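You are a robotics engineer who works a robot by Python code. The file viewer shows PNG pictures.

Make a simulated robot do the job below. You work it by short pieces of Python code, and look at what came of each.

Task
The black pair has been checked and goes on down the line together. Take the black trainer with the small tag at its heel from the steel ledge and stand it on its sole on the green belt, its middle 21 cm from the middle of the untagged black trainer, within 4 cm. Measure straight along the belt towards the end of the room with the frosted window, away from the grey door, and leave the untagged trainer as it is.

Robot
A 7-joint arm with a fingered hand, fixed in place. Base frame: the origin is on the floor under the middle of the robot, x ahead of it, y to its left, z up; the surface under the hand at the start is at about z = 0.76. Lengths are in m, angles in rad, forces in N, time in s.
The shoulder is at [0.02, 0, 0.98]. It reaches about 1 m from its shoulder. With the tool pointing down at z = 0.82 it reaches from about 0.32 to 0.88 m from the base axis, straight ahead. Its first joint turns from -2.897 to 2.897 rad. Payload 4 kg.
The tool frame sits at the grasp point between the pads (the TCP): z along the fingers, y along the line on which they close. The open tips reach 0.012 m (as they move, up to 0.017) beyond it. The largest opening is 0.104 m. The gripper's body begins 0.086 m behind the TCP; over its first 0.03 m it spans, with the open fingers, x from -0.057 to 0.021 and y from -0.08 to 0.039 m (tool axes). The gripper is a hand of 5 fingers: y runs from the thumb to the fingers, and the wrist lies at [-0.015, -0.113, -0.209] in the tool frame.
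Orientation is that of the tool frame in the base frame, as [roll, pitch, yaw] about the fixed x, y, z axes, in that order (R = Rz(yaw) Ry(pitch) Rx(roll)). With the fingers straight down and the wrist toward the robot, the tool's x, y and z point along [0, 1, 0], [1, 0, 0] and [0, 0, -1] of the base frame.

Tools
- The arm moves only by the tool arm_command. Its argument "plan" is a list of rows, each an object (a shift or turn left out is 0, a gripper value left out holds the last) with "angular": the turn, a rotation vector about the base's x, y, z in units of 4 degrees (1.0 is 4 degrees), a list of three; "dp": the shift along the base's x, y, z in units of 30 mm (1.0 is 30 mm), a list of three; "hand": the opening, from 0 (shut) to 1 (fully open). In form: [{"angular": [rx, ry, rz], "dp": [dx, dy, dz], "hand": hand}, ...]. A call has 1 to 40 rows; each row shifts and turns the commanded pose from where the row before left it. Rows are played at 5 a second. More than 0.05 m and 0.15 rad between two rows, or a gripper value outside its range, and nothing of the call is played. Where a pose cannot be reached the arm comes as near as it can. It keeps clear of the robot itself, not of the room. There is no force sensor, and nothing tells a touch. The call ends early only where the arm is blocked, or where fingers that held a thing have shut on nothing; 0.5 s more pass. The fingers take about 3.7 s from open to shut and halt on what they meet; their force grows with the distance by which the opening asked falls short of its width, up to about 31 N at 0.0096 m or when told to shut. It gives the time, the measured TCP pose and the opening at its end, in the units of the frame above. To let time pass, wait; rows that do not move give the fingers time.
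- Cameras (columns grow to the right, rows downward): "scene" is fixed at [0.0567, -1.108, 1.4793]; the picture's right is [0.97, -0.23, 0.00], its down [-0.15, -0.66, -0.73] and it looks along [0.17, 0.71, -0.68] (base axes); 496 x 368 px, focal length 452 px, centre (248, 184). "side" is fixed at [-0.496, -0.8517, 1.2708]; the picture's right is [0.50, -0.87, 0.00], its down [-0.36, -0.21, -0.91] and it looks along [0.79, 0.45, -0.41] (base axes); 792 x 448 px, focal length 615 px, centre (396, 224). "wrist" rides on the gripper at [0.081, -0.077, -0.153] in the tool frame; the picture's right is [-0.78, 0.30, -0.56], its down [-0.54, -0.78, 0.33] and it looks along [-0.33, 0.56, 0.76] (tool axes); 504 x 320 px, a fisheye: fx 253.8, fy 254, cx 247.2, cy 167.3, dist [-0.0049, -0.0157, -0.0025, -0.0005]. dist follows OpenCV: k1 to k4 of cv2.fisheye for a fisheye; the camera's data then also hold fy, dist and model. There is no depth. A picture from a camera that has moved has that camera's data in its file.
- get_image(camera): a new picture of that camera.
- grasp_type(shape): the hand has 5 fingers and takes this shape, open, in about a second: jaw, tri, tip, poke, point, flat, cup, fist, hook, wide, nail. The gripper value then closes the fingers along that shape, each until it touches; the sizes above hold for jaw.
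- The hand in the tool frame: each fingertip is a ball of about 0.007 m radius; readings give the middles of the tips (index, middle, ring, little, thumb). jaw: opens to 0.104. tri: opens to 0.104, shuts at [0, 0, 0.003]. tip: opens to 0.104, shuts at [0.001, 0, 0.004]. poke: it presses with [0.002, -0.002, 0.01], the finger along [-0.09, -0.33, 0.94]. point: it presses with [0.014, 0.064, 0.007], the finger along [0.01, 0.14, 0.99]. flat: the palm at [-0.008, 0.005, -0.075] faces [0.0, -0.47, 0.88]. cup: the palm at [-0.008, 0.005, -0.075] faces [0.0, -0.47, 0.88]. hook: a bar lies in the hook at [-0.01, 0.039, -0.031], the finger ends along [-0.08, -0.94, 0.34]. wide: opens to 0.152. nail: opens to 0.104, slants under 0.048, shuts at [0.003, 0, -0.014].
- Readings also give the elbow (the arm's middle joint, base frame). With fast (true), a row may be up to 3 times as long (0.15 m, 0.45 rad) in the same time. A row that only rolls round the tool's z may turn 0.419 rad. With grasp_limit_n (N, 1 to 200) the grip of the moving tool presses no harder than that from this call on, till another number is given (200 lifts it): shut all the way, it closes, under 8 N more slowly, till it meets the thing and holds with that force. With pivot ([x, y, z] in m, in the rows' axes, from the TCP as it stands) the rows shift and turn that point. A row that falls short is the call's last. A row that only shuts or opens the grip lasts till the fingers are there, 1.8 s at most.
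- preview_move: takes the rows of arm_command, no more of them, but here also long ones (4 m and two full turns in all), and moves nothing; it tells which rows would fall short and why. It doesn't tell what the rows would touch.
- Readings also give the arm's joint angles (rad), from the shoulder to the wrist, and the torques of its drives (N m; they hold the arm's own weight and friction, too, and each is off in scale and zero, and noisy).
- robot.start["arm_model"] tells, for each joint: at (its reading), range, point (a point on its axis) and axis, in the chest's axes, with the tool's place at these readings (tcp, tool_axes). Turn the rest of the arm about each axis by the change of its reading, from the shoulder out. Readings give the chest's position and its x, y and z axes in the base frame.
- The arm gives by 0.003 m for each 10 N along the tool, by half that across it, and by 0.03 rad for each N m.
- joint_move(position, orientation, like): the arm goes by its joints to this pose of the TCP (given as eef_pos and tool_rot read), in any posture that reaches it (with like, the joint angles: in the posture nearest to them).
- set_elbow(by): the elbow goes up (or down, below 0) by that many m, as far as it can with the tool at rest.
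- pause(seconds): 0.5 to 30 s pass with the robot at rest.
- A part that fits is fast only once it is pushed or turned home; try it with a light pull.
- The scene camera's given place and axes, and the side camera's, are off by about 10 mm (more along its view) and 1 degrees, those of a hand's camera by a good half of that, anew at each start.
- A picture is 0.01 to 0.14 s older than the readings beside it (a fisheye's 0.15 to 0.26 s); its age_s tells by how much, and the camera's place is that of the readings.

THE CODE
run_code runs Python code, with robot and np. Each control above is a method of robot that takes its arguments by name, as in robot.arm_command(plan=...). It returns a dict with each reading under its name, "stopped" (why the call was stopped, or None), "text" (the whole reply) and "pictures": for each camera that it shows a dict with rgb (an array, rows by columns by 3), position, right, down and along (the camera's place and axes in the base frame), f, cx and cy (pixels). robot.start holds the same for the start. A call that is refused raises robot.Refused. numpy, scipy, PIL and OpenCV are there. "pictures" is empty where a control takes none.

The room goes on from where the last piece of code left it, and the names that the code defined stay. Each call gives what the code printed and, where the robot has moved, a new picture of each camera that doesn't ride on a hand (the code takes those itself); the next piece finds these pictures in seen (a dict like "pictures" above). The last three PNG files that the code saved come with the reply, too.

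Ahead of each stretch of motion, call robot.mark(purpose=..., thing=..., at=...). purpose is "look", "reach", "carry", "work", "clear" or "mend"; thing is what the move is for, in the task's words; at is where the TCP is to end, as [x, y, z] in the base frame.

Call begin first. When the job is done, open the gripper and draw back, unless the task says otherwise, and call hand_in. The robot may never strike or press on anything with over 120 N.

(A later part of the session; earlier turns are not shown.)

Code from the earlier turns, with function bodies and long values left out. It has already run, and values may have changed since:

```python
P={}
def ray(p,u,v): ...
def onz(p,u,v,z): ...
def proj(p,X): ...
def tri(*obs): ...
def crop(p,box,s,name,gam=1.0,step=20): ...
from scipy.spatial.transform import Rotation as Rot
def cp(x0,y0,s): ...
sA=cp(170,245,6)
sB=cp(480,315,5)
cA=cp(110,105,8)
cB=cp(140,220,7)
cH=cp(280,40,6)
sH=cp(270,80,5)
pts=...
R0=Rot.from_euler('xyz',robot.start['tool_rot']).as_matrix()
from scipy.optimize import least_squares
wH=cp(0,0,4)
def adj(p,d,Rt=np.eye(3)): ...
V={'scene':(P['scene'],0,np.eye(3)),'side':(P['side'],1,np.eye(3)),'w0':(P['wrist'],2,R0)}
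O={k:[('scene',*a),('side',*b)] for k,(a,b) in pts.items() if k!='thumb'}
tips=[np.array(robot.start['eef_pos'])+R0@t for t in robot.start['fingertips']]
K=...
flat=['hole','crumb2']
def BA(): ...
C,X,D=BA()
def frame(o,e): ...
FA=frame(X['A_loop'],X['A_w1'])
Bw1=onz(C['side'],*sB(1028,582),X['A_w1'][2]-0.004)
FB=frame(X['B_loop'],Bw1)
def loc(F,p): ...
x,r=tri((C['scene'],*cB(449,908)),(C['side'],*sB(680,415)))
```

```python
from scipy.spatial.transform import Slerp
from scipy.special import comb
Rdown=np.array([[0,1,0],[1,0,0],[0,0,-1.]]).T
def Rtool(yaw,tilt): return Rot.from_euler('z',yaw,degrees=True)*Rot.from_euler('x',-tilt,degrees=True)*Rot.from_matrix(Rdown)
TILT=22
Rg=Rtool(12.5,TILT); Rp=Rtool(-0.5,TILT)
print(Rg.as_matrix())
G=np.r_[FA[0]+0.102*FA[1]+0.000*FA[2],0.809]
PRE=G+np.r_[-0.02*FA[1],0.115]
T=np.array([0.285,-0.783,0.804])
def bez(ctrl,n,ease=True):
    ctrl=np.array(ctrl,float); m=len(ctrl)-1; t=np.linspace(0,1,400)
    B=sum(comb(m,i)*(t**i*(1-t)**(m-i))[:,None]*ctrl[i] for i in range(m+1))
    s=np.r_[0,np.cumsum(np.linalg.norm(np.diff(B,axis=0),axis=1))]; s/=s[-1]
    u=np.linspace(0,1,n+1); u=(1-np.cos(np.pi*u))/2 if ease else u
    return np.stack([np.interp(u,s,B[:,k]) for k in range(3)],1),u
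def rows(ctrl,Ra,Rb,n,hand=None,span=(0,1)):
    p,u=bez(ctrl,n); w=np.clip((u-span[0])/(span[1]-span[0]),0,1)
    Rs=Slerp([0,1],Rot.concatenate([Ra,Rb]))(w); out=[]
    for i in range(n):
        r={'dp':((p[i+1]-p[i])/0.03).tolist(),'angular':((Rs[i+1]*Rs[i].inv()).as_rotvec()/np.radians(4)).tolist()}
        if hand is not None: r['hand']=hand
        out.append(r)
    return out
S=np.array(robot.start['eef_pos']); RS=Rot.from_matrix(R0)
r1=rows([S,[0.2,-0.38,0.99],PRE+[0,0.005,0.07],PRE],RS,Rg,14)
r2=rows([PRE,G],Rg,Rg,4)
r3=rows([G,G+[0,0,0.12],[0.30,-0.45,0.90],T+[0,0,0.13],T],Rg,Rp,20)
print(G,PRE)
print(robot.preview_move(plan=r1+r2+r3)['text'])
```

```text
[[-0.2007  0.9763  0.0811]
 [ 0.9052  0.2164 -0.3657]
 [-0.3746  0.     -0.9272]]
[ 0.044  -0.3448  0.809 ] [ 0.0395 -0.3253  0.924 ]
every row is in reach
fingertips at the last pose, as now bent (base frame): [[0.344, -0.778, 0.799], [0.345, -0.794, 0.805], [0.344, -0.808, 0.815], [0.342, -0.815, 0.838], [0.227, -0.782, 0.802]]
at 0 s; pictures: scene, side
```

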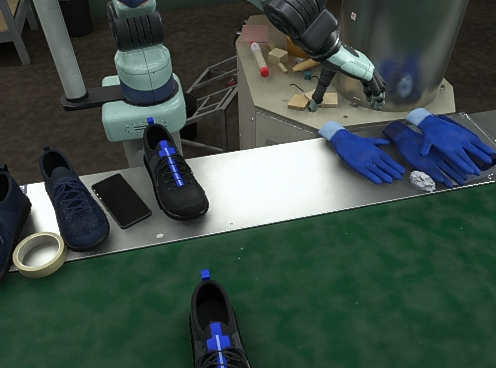

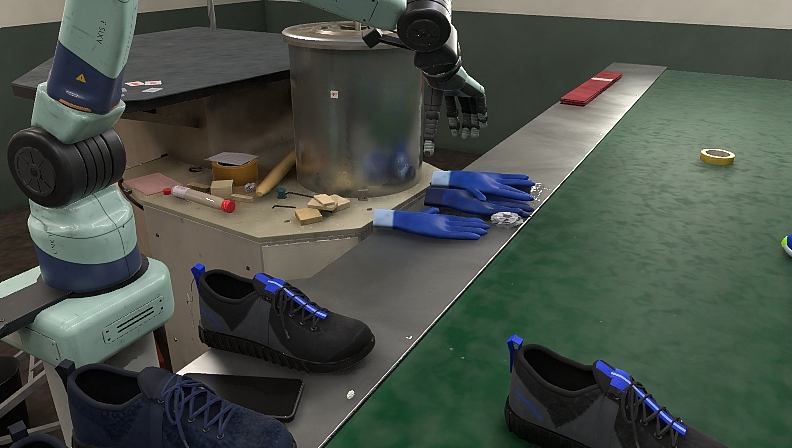

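```python
for z in [0.76,0.78,0.80]: print('post foot',onz(C['scene'],76,95,z))
d=ray(C['scene'],47,0); p=C['scene']['position']; print('post at top of picture',p+d*(0-p[1])/d[1])
M=robot.start['arm_model']; q0=np.array(M['at']); chest=np.array([0,0,0.98])
def fk(q):
    R=np.eye(3); t=np.zeros(3); ps=[];ax=[]
    for i in range(7):
        p=np.array(M['point'][i]); a=np.array(M['axis'][i]); a=a/np.linalg.norm(a)
        ps.append(R@p+t+chest); ax.append(R@a)
        Ri=Rot.from_rotvec(a*(q[i]-q0[i])).as_matrix(); t=R@(p-Ri@p)+t; R=R@Ri
    return R@np.array(M['tcp'])+t+chest,R@np.array(M['tool_axes']).T,np.array(ps),np.array(ax)
def sim(q,plan):
    q=q.copy(); p,R,_,_=fk(q)
    for k,r in enumerate(plan):
        p=p+np.array(r['dp'])*.03; R=Rot.from_rotvec(np.array(r['angular'])*np.radians(4)).as_matrix()@R
        for it in range(20):
            pc,Rc,ps,ax=fk(q); J=np.vstack([np.cross(ax,pc-ps).T,ax.T])
            e=np.r_[p-pc,Rot.from_matrix(R@Rc.T).as_rotvec()]
            q+=0.5*J.T@np.linalg.solve(J@J.T+1e-5*np.eye(6),e)
        if k%3==1 or k==len(plan)-1: print(k,p.round(3),'q',q.round(2),'elbow',ps[3].round(3))
    return q
sim(q0,r1+r2+r3)
crop(P['scene'],(0,0,200,150),5,'a.png',0.7)
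```

```text
post foot [-0.1796  0.066   0.76  ]
post foot [-0.1731  0.033   0.78  ]
post foot [-0.1666  0.0001  0.8   ]
post at top of picture [-0.1625  0.      1.0548]
1 [ 0.372 -0.435  0.979] q [ 1.46  0.46  0.52  1.53  0.42  0.89 -1.26] elbow [ 0.039 -0.167  1.321]
4 [ 0.284 -0.406  0.984] q [ 1.7   0.26  0.56  1.77  0.57  0.9  -1.58] elbow [ 0.008 -0.098  1.347]
7 [ 0.162 -0.364  0.983] q [ 1.97  0.02  0.47  2.02  0.77  1.07 -2.09] elbow [ 0.017 -0.007  1.36 ]
10 [ 0.06  -0.33   0.959] q [ 2.14 -0.04  0.29  2.16  0.8   1.21 -2.53] elbow [0.029 0.014 1.36 ]
13 [ 0.04  -0.325  0.924] q [ 2.17  0.02  0.25  2.22  0.82  1.15 -2.71] elbow [ 0.016 -0.006  1.36 ]
16 [ 0.044 -0.341  0.826] q [ 2.15  0.31  0.28  2.27  0.91  0.88 -2.93] elbow [-0.043 -0.097  1.342]
19 [ 0.046 -0.345  0.824] q [ 2.14  0.32  0.28  2.26  0.92  0.86 -2.93] elbow [-0.044 -0.1    1.341]
22 [ 0.089 -0.371  0.874] q [ 2.05  0.21  0.34  2.2   0.92  0.88 -2.69] elbow [-0.016 -0.07   1.352]
25 [ 0.171 -0.453  0.9  ] q [ 1.84  0.33  0.4   1.96  0.86  0.75 -2.36] elbow [-0.012 -0.117  1.34 ]
28 [ 0.242 -0.574  0.902] q [ 1.6   0.59  0.32  1.55  0.68  0.71 -2.04] elbow [ 0.013 -0.212  1.295]
31 [ 0.278 -0.698  0.883] q [ 1.46  0.91  0.21  1.03  0.57  0.83 -1.84] elbow [ 0.054 -0.298  1.214]
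34 [ 0.285 -0.773  0.835] q [ 1.41  1.2   0.16  0.59  0.53  0.94 -1.74] elbow [ 0.079 -0.35   1.116]
37 [ 0.285 -0.782  0.804] q [ 1.4   1.27  0.15  0.53  0.53  0.93 -1.75] elbow [ 0.081 -0.358  1.091]
at 0 s; pictures: a.png
```

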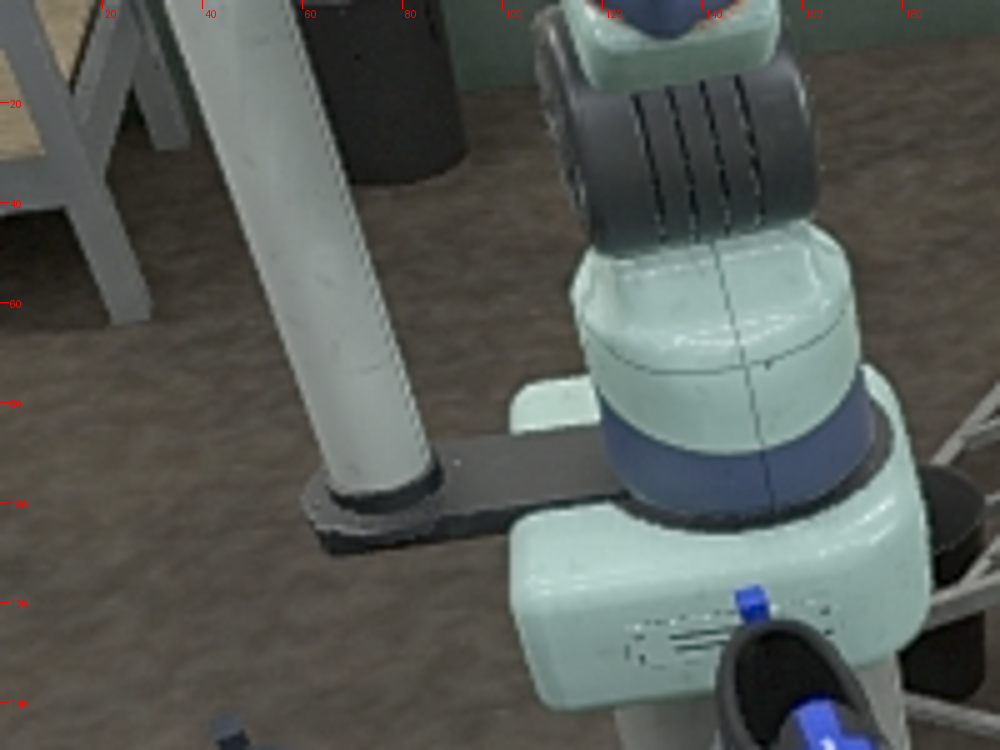

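```python
robot.mark(purpose="reach",thing="black trainer with the small tag at its heel",at=G.tolist())
r=robot.arm_command(plan=r1); print(r['text'])
def pose(r): return np.array(r['eef_pos']),Rot.from_euler('xyz',r['tool_rot'])
def snap():
    return {c:robot.get_image(camera=c)['pictures'][c] for c in ['scene','side','wrist']}
P1=snap(); st1=r
crop(P1['wrist'],(0,0,504,320),3,'a.png',0.7)
crop(P1['scene'],(60,40,260,240),5,'b.png',0.6)
crop(P1['side'],(150,160,400,390),5,'c.png',0.6)
```

```text
time_s: 3.4
eef_pos: [0.0399, -0.3247, 0.9237]
tool_rot: [3.139, 0.38, 1.785]
finger_gap: 0.1038
shape: jaw
fingertips: [[0.0054, 0.0583, 0.0034], [-0.0107, 0.0584, 0.004], [-0.0284, 0.0593, -0.0001], [-0.0434, 0.0569, -0.0193], [0.0001, -0.0588, 0.0028]]
joint angles: [2.087, 0.021, 0.164, 2.224, 0.815, 1.155, -2.71]
joint torques: [-0.4, -7.0, 1.62, -6.39, 1.07, 0.48, 0.24]
elbow: [0.0143, -0.0089, 1.3607]
joints allow a turn about the tool's z of: [1.571, -1.047]
chest position: [-0.0004, 0.0006, 0.9795]
chest axes: [[1.0, 0.0, 0.0], [0.0, 1.0, 0.0], [0.0, 0.0, 1.0]]
at 3 s; pictures: scene, side, a.png, b.png, c.png
```

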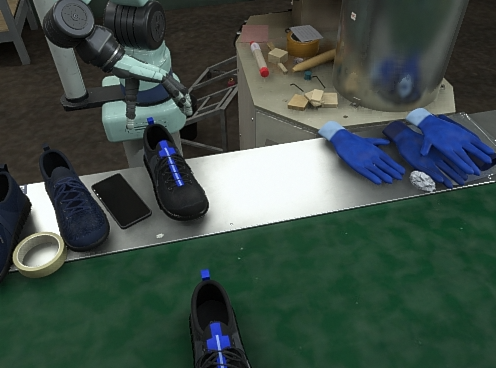

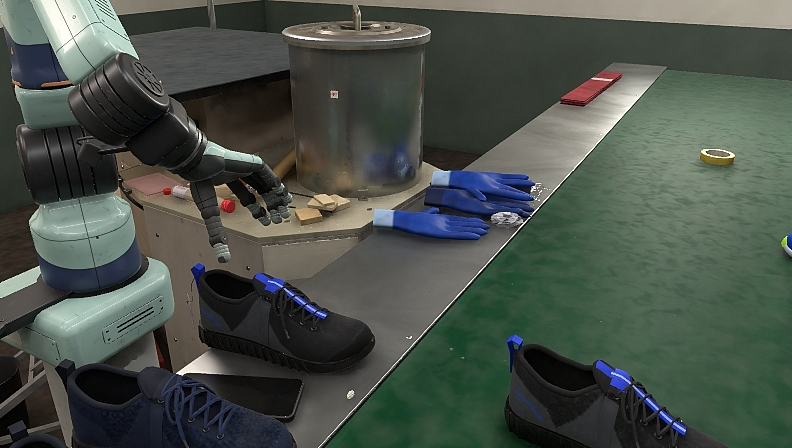

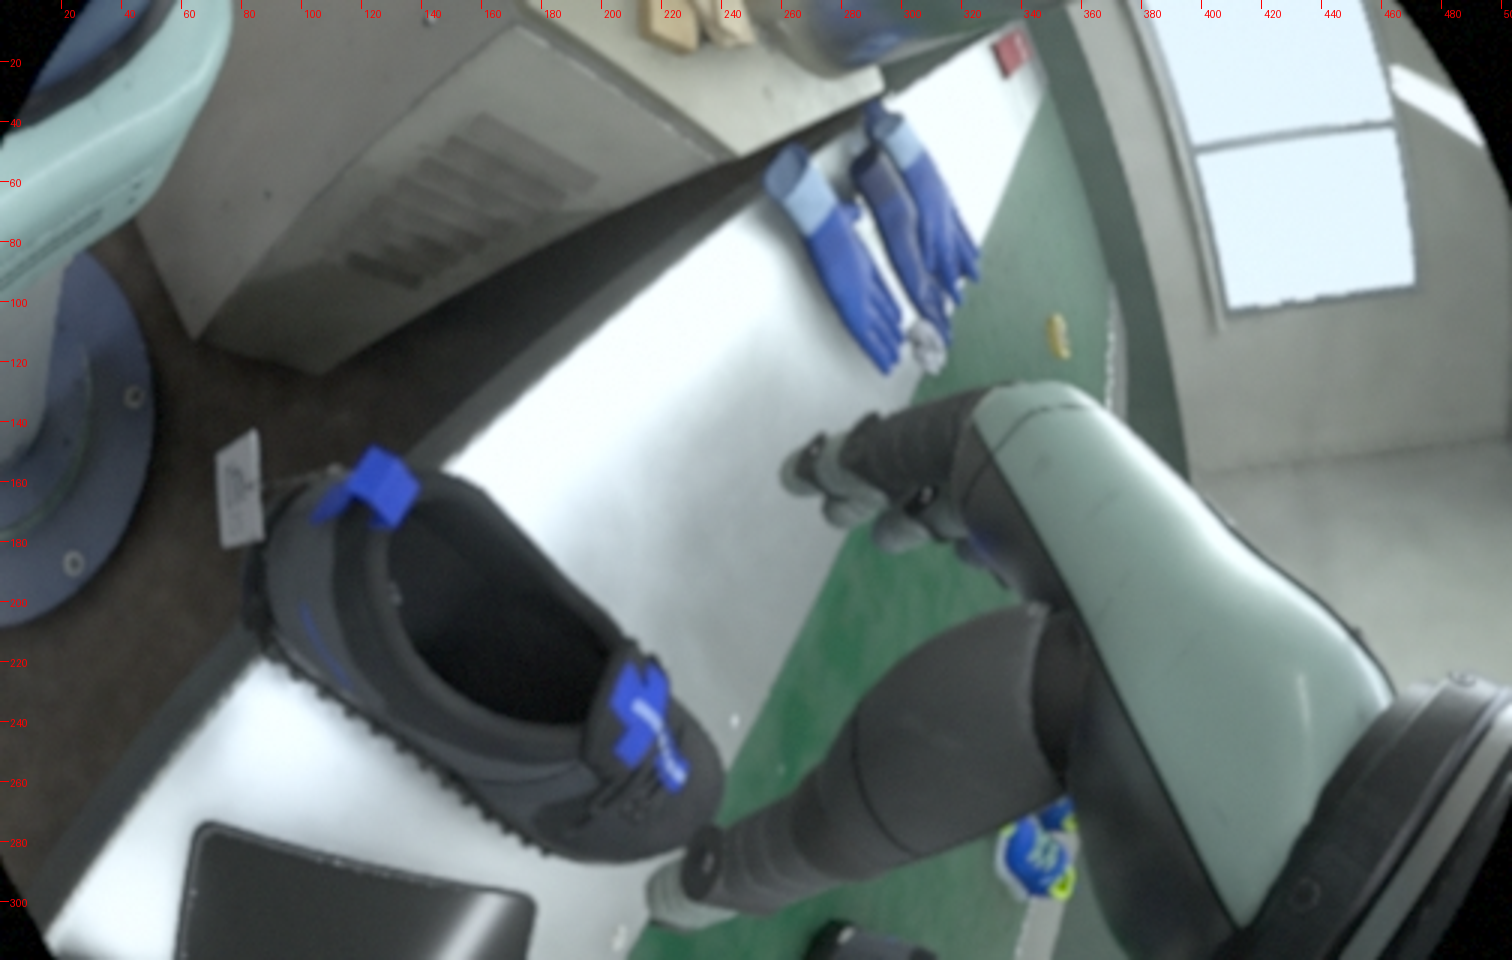

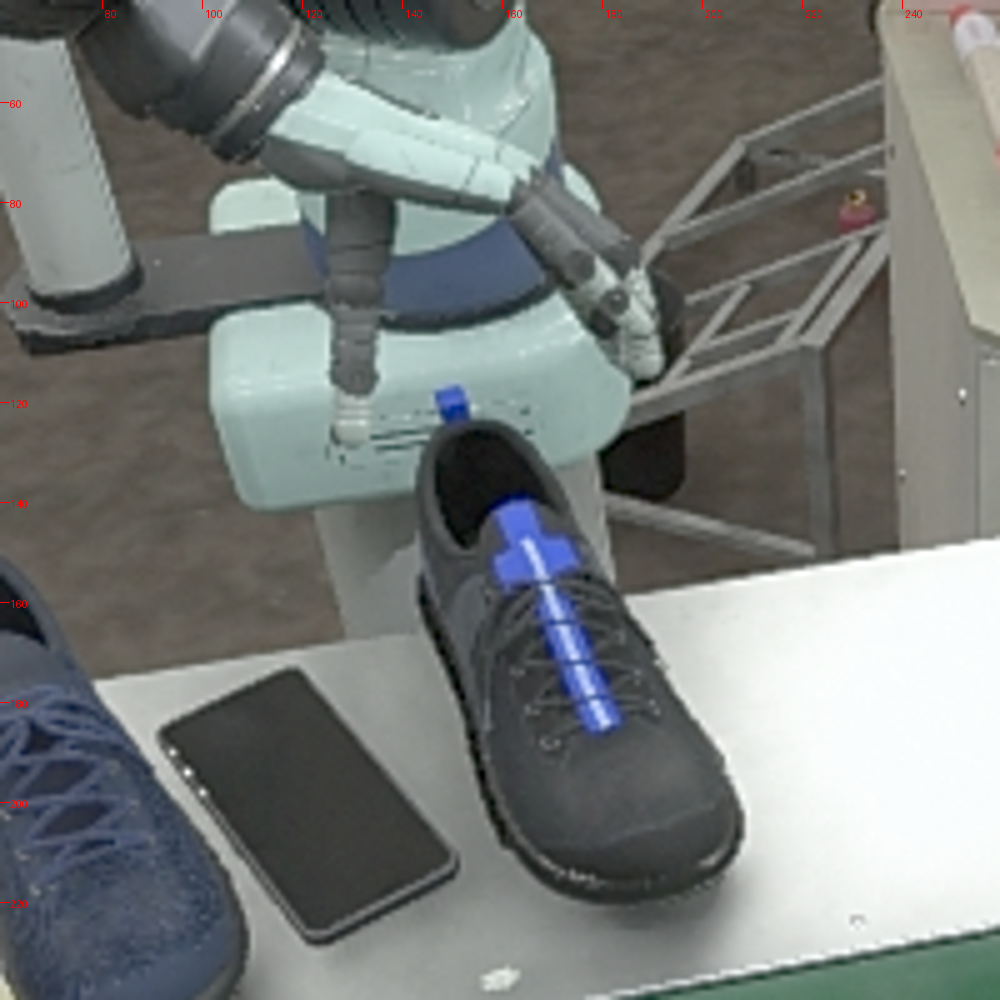

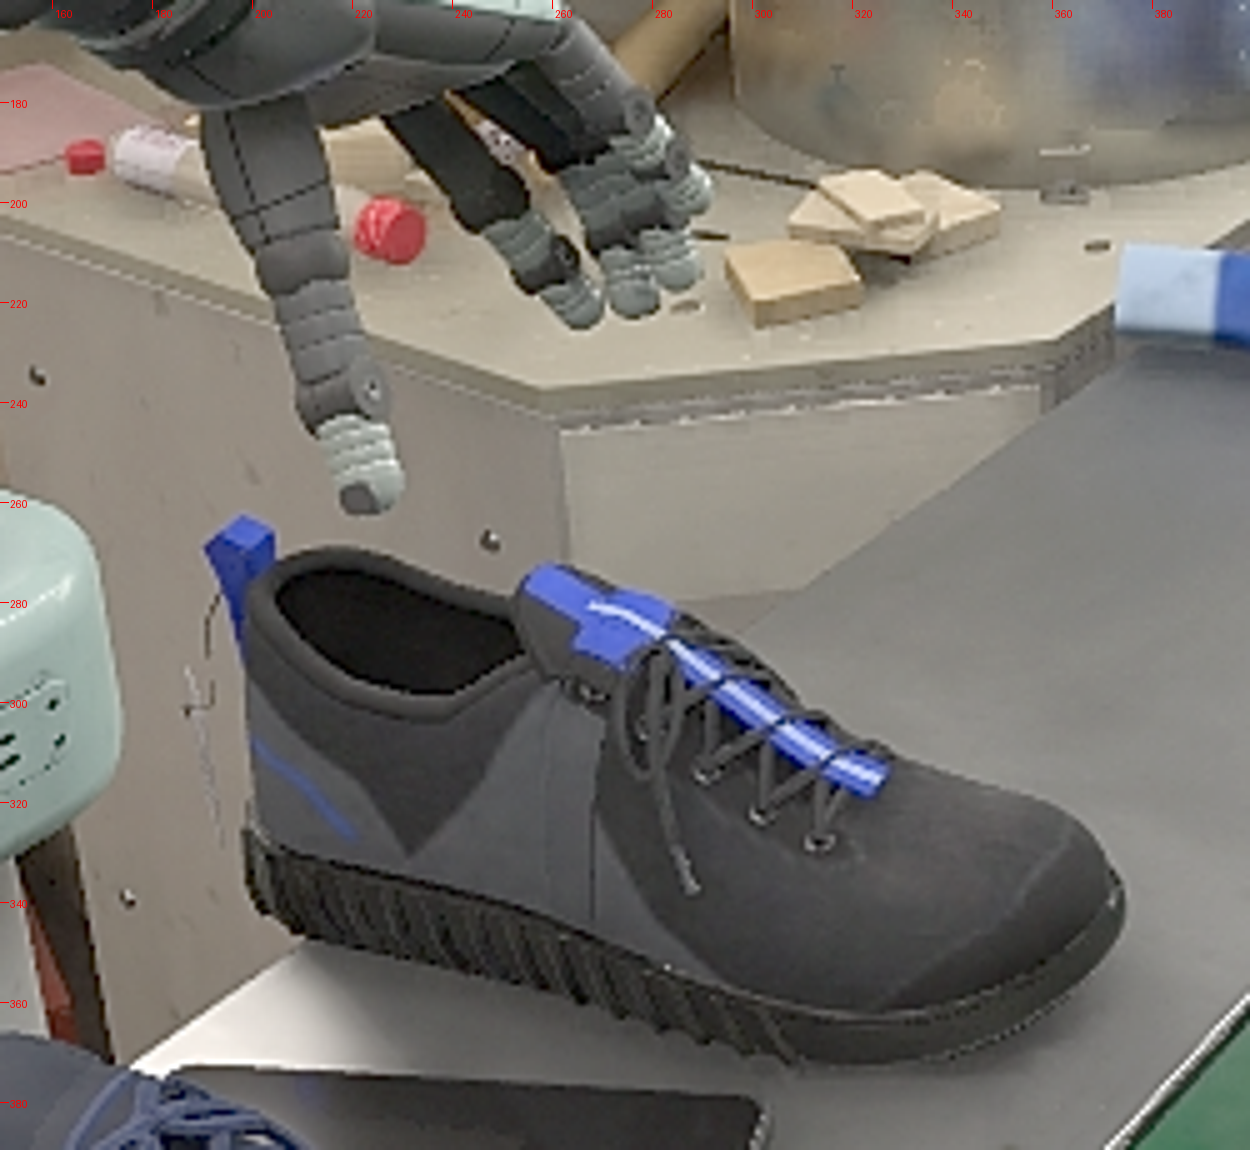

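```python
p1,R1=pose(st1); R1m=R1.as_matrix()
V['w1']=(P1['wrist'],2,R1m); w1=cp(0,0,3); c1=cp(60,40,5); s1=cp(150,160,5)
O['A_loop'].append(('w1',*w1(388,478)))
O['A_w0'].append(('w1',*w1(636,704)))
O['A_w1'].append(('w1',*w1(681,777)))
O['crumb'].append(('w1',*w1(620,938)))
O['crumb2'].append(('w1',*w1(735,720)))
O['belt1'].append(('w1',*w1(781,770)))
O['gl_little'].append(('w1',*w1(887,374)))
O['hole'].append(('w1',*w1(768,93)))
t1=[p1+R1m@t for t in st1['fingertips']]
K+=[(t1[4],'scene',*c1(352,428),1),(t1[4],'side',*s1(370,484),1),(t1[0],'side',*s1(580,305),1),(t1[1],'side',*s1(634,295),1),(t1[2],'side',*s1(676,268),1),(t1[2],'scene',*c1(648,362),1.5)]
C,X,D=BA()
FA=frame(X['A_loop'],X['A_w1']); print(FA)
for n,a,b in [('idx base',s1(425,115),w1(985,455)),('idx pip',s1(497,215),w1(875,455)),('idx dip',s1(548,268),w1(825,468)),('th base',s1(262,130),w1(1040,690)),('th mid',s1(295,240),w1(870,780)),('th dip',s1(342,395),w1(715,868))]:
    x,e=tri((C['side'],*a),(C['w1'],*b)); print(n,R1m.T@(x-p1),loc(FA,x)-loc(FA,p1),e)
for n,a,b in [('little base',s1(560,45),c1(525,195)),('little pip',s1(637,110),c1(580,268)),('little dip',s1(678,160),c1(617,301)),('palm edge',s1(520,62),c1(490,212))]:
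    x,e=tri((C['side'],*a),(C['scene'],*b)); print(n,R1m.T@(x-p1),loc(FA,x)-loc(FA,p1),e)
```

```text
[[-0.0045 -0.0041 -0.0005 -0.0254  0.0163 -0.0017]
 [-0.0046 -0.0005 -0.0027  0.0015 -0.0025 -0.0077]
 [ 0.0018  0.0036  0.0029  0.0004  0.0017 -0.0111]] 13.727392764083408
A_loop [ 0.0207 -0.2451  0.866 ] [[0.1, -0.3], [-0.1, 0.2], [0.1, 0.0]]
A_tongue [ 0.0395 -0.3358  0.8685] [[0.1, 0.9], [-0.3, -0.4]]
A_w0 [ 0.0422 -0.3506  0.8611] [[-0.5, -0.1], [0.4, -0.1], [-0.1, -0.1]]
A_w1 [ 0.0624 -0.4281  0.8189] [[0.1, -0.2], [-0.2, 0.3], [0.3, -0.0]]
B_loop [ 0.0744 -0.6826  0.864 ] [[-0.0, -0.5], [0.2, 0.2]]
B_tongue [ 0.0741 -0.7759  0.8642] [[-0.0, 0.5], [-0.2, -0.2]]
B_w0 [ 0.0737 -0.7912  0.8556] [[0.0, -0.2], [0.1, 0.1]]
B_lace1 [ 0.0736 -0.8136  0.8489] [[-0.0, 0.1], [-0.1, -0.1]]
crumb [ 0.0034 -0.5045  0.7633] [[-0.1, -0.4], [0.1, 0.3], [0.2, -0.2]]
crumb2 [ 0.1509 -0.5064  0.7581] [[0.1, 0.5], [-0.3, -0.2], [0.1, 0.1]]
belt1 [ 0.1586 -0.5703  0.7555] [[-0.0, -0.3], [0.2, -0.0], [-0.3, 0.1]]
belt2 [ 0.1484 -0.5916  0.7544] [[-0.0, -0.2], [0.1, 0.1]]
hole [ 0.5214 -0.2128  0.7602] [[-0.0, -0.2], [0.2, 0.1], [-0.1, -0.1], [-0.0, 0.1]]
gl_little [ 0.5004 -0.4729  0.7634] [[0.1, 0.1], [0.2, 0.1], [-0.2, 0.3], [0.3, -0.7]]
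gl_thumb [ 0.5844 -0.3447  0.7646] [[0.3, 0.5], [-0.4, -0.4], [-0.1, 0.2]]
teal [ 0.4825 -0.0093  0.7796] [[-0.2, -0.2], [0.0, 0.1], [0.2, -0.0]]
gl_ring [ 0.5251 -0.4775  0.7643] [[-0.1, -0.1], [0.3, -0.0], [-0.2, -0.0]]
gl_mid [ 0.5532 -0.4716  0.7636] [[0.1, -0.1], [-0.0, 0.0], [-0.0, 0.1]]
gl2_ring [ 0.7479 -0.499   0.796 ] [[-0.0, -0.3], [0.4, -0.0], [-0.3, 0.1]]
allen [ 0.4491 -0.0731  0.7627] [[-0.0, -0.1], [0.0, 0.1], [0.0, 0.0]]
cuff [ 0.4165 -0.2853  0.7805] [[-0.1, 0.9], [-0.2, -0.5], [0.0, -0.1]]
scene [-0.1  0.4]; side [-1.   0.7]; w0 [0.6 1.1]; side [0.9 0.9]; side [-1.1  0.3]; side [-0.3  0. ]; side [-0.3  0.6]; w0 [0.8 0.8]; w0 [-0.8 -0.8]; w0 [ 0.1 -0.9]; scene [ 0.4 -0.5]; scene [ 1.3 -0.7]; scene [0.3 0.2]; side [0.3 0. ]; side [0.5 0. ]; side [-0.8 -0.3]; side [ 0.3 -0.8]; scene [-0.5 -0.7]; (array([ 0.0207, -0.2451]), array([ 0.2222, -0.975 ]), array([0.975 , 0.2222]))
idx base [ 0.0039  0.0296 -0.0666] [-0.028   0.0297  0.0605] [array([ 0.1, -1. ]), array([-1.9,  0.8])]
idx pip [ 0.0071  0.0443 -0.0323] [-0.0182  0.0444  0.0275] [array([ 0.3, -1.1]), array([-2. ,  0.8])]
idx dip [ 0.006   0.0521 -0.0111] [-0.0092  0.0521  0.0082] [array([ 0. , -0.1]), array([-0.2,  0. ])]
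th base [ 0.006  -0.0277 -0.0863] [-0.0378 -0.0275  0.0778] [array([ 0.4, -2.4]), array([-6.6,  2.7])]
th mid [ 0.0054 -0.0376 -0.057 ] [-0.0265 -0.0375  0.0509] [array([ 0.1, -0.3]), array([-0.9,  0.3])]
th dip [ 0.0028 -0.0532 -0.0185] [-0.0099 -0.0532  0.016 ] [array([-0.9,  1.1]), array([ 2.6, -1. ])]
little base [-0.0472  0.0234 -0.0758] [0.016 0.023 0.088] [array([-1.2, -2. ]), array([0.4, 1.6])]
little pip [-0.0523  0.0364 -0.048 ] [0.031  0.036  0.0641] [array([0.2, 0.3]), array([-0.1, -0.2])]
little dip [-0.0496  0.0484 -0.0304] [0.0352 0.0479 0.0468] [array([-0.1, -0.1]), array([0. , 0.1])]
palm edge [-0.0441  0.0092 -0.0747] [0.0134 0.0089 0.0857] [array([-0.3, -0.4]), array([0.1, 0.3])]
at 3 s; pictures: none, as the robot has not moved
```

```python
G=np.r_[FA[0]+0.103*FA[1]+0.0005*FA[2],0.811]; print(G)
robot.mark(purpose="reach",thing="black trainer with the small tag at its heel",at=G.tolist())
plan=rows([p1,G],R1,Rg,8)+[{'hand':0.0}]
r=robot.arm_command(plan=plan,grasp_limit_n=28); print(r['text'])
P2=snap(); st2=r
crop(P2['wrist'],(0,0,504,320),3,'a.png',0.6)
crop(P2['scene'],(60,40,260,240),5,'b.png',0.6)
crop(P2['side'],(150,160,400,390),5,'c.png',0.6)
```

```text
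[ 0.0441 -0.3455  0.811 ]
time_s: 7.3
eef_pos: [0.0438, -0.3444, 0.8106]
tool_rot: [-3.136, 0.389, 1.797]
finger_gap: 0.0663
shape: jaw
fingertips: [[0.0059, 0.0383, 0.0039], [-0.0112, 0.0383, 0.0036], [-0.0284, 0.0373, -0.0004], [-0.042, 0.0367, -0.0119], [0.0006, -0.0436, 0.0027]]
joint angles: [2.126, 0.353, 0.262, 2.264, 0.934, 0.843, -2.983]
joint torques: [-0.98, -10.21, 3.01, -3.49, 0.84, 0.89, 0.24]
elbow: [-0.0491, -0.1123, 1.336]
joints allow a turn about the tool's z of: [0.524, -2.967]
chest position: [-0.0004, 0.0006, 0.9795]
chest axes: [[1.0, 0.0, 0.0], [0.0, 1.0, 0.0], [0.0, 0.0, 1.0]]
at 7 s; pictures: scene, side, a.png, b.png, c.png
```

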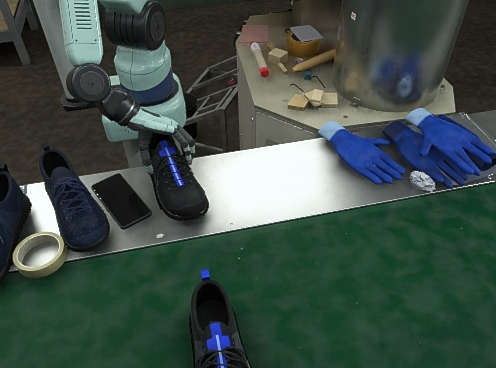

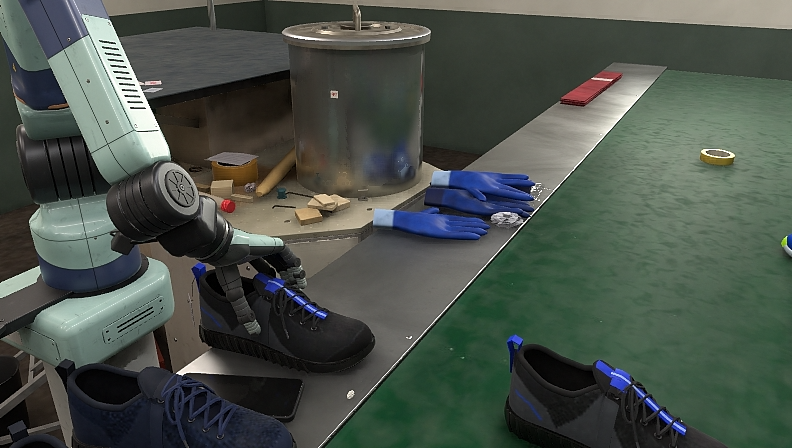

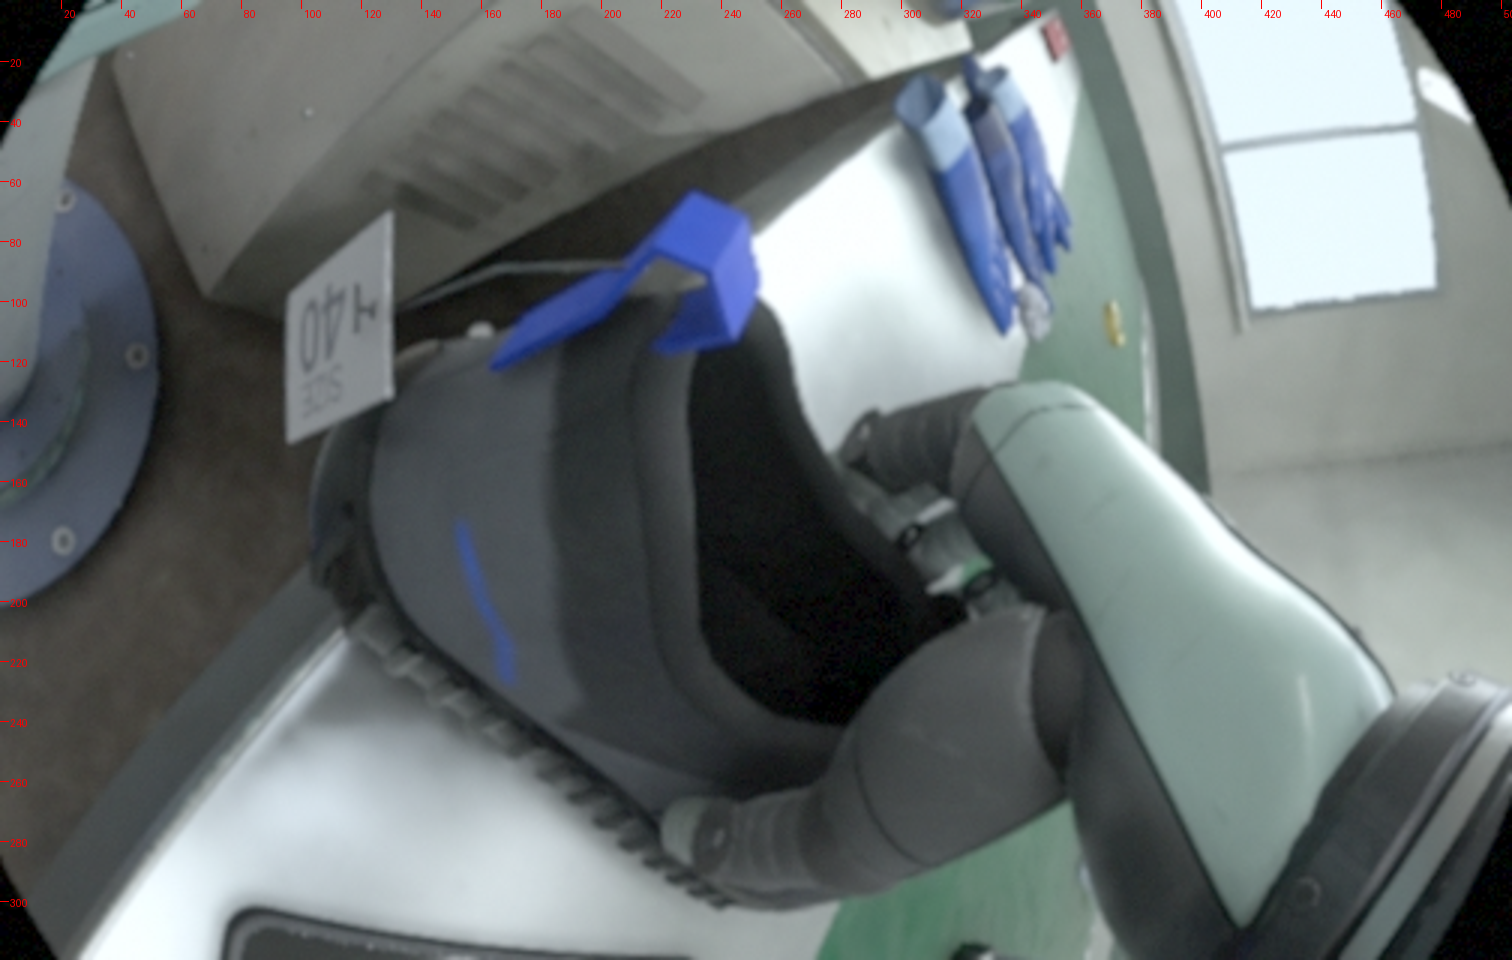

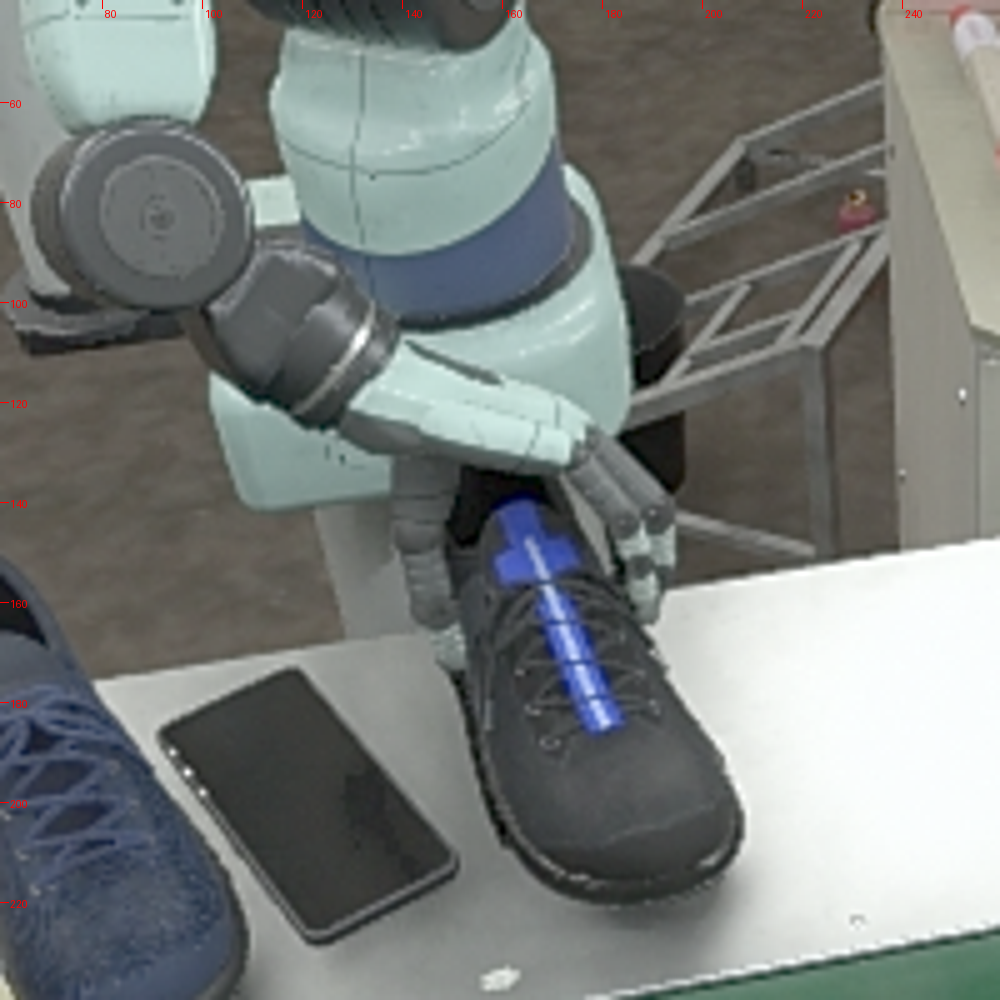

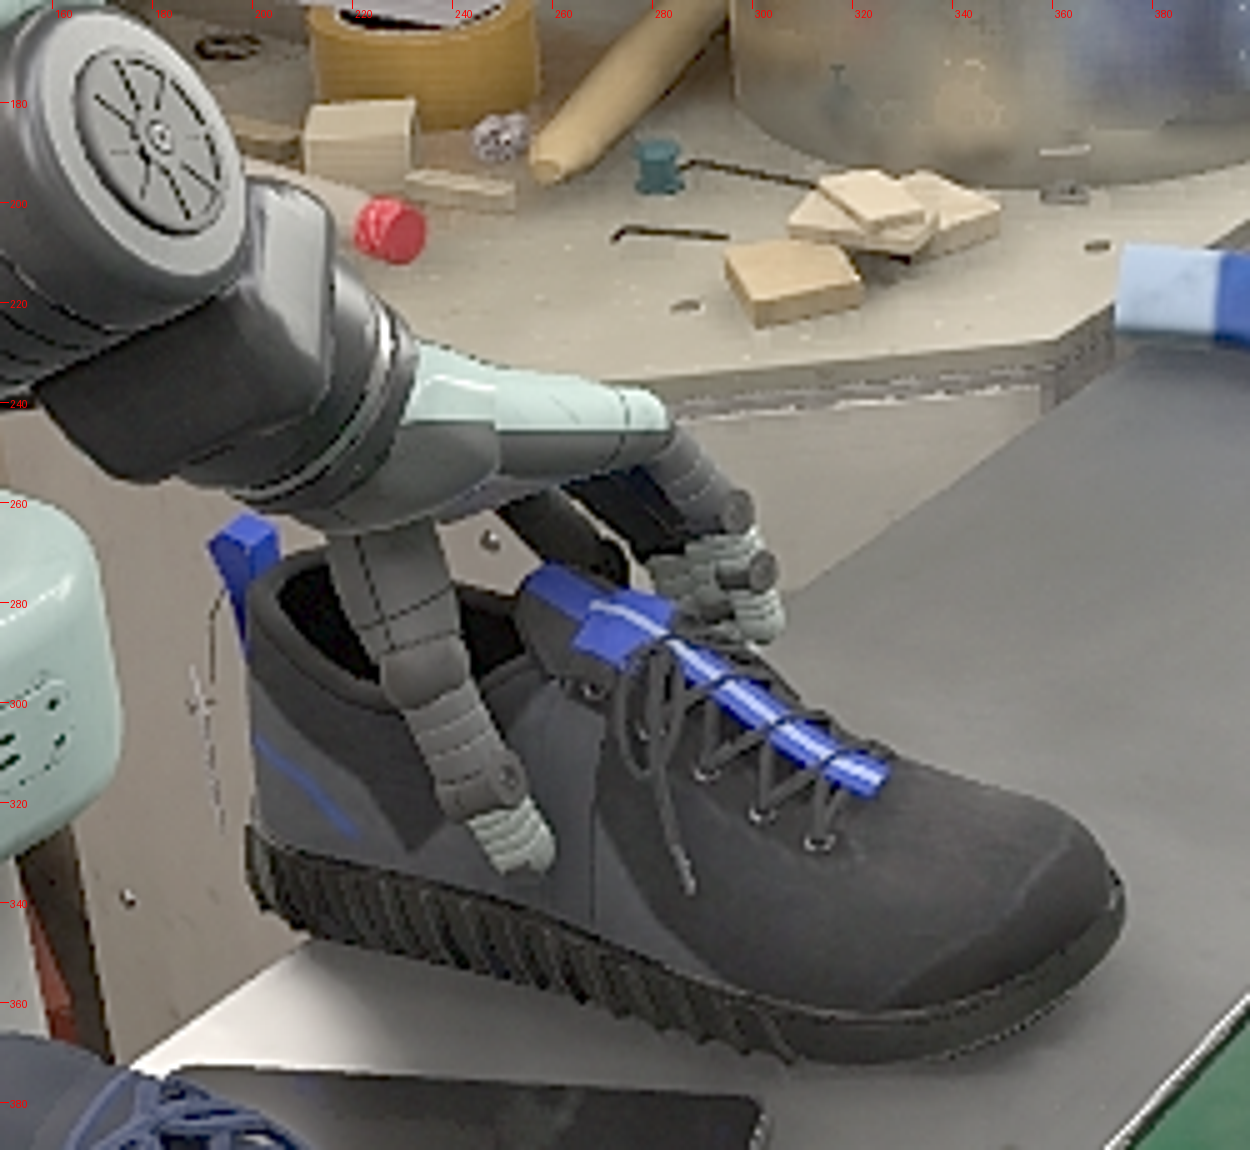

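```python
T=np.array([0.2845,-0.785,0.806])
robot.mark(purpose="carry",thing="black trainer with the small tag at its heel",at=T.tolist())
L=G+np.array([0.012,-0.006,0.05])
r=robot.arm_command(plan=rows([G,G+[0,0,0.035],L],Rg,Rg,5)); print(r['text'])
P3=snap(); st3=r
crop(P3['wrist'],(0,0,504,320),3,'a.png',0.6)
crop(P3['scene'],(60,40,260,240),5,'b.png',0.6)
crop(P3['side'],(150,160,400,390),5,'c.png',0.6)
```

```text
time_s: 8.9
eef_pos: [0.0573, -0.3511, 0.8607]
tool_rot: [-3.14, 0.385, 1.794]
finger_gap: 0.0646
shape: jaw
fingertips: [[0.0059, 0.0383, 0.0039], [-0.0112, 0.0383, 0.0036], [-0.027, 0.037, -0.0005], [-0.0418, 0.0351, -0.012], [0.0006, -0.0433, 0.0029]]
joint angles: [2.087, 0.222, 0.262, 2.227, 0.888, 0.944, -2.817]
joint torques: [0.16, -9.8, 1.98, -6.06, 1.23, 0.84, 0.08]
elbow: [-0.0197, -0.0734, 1.3528]
joints allow a turn about the tool's z of: [1.396, -2.793]
chest position: [-0.0004, 0.0006, 0.9795]
chest axes: [[1.0, 0.0, 0.0], [0.0, 1.0, 0.0], [0.0, 0.0, 1.0]]
at 9 s; pictures: scene, side, a.png, b.png, c.png
```

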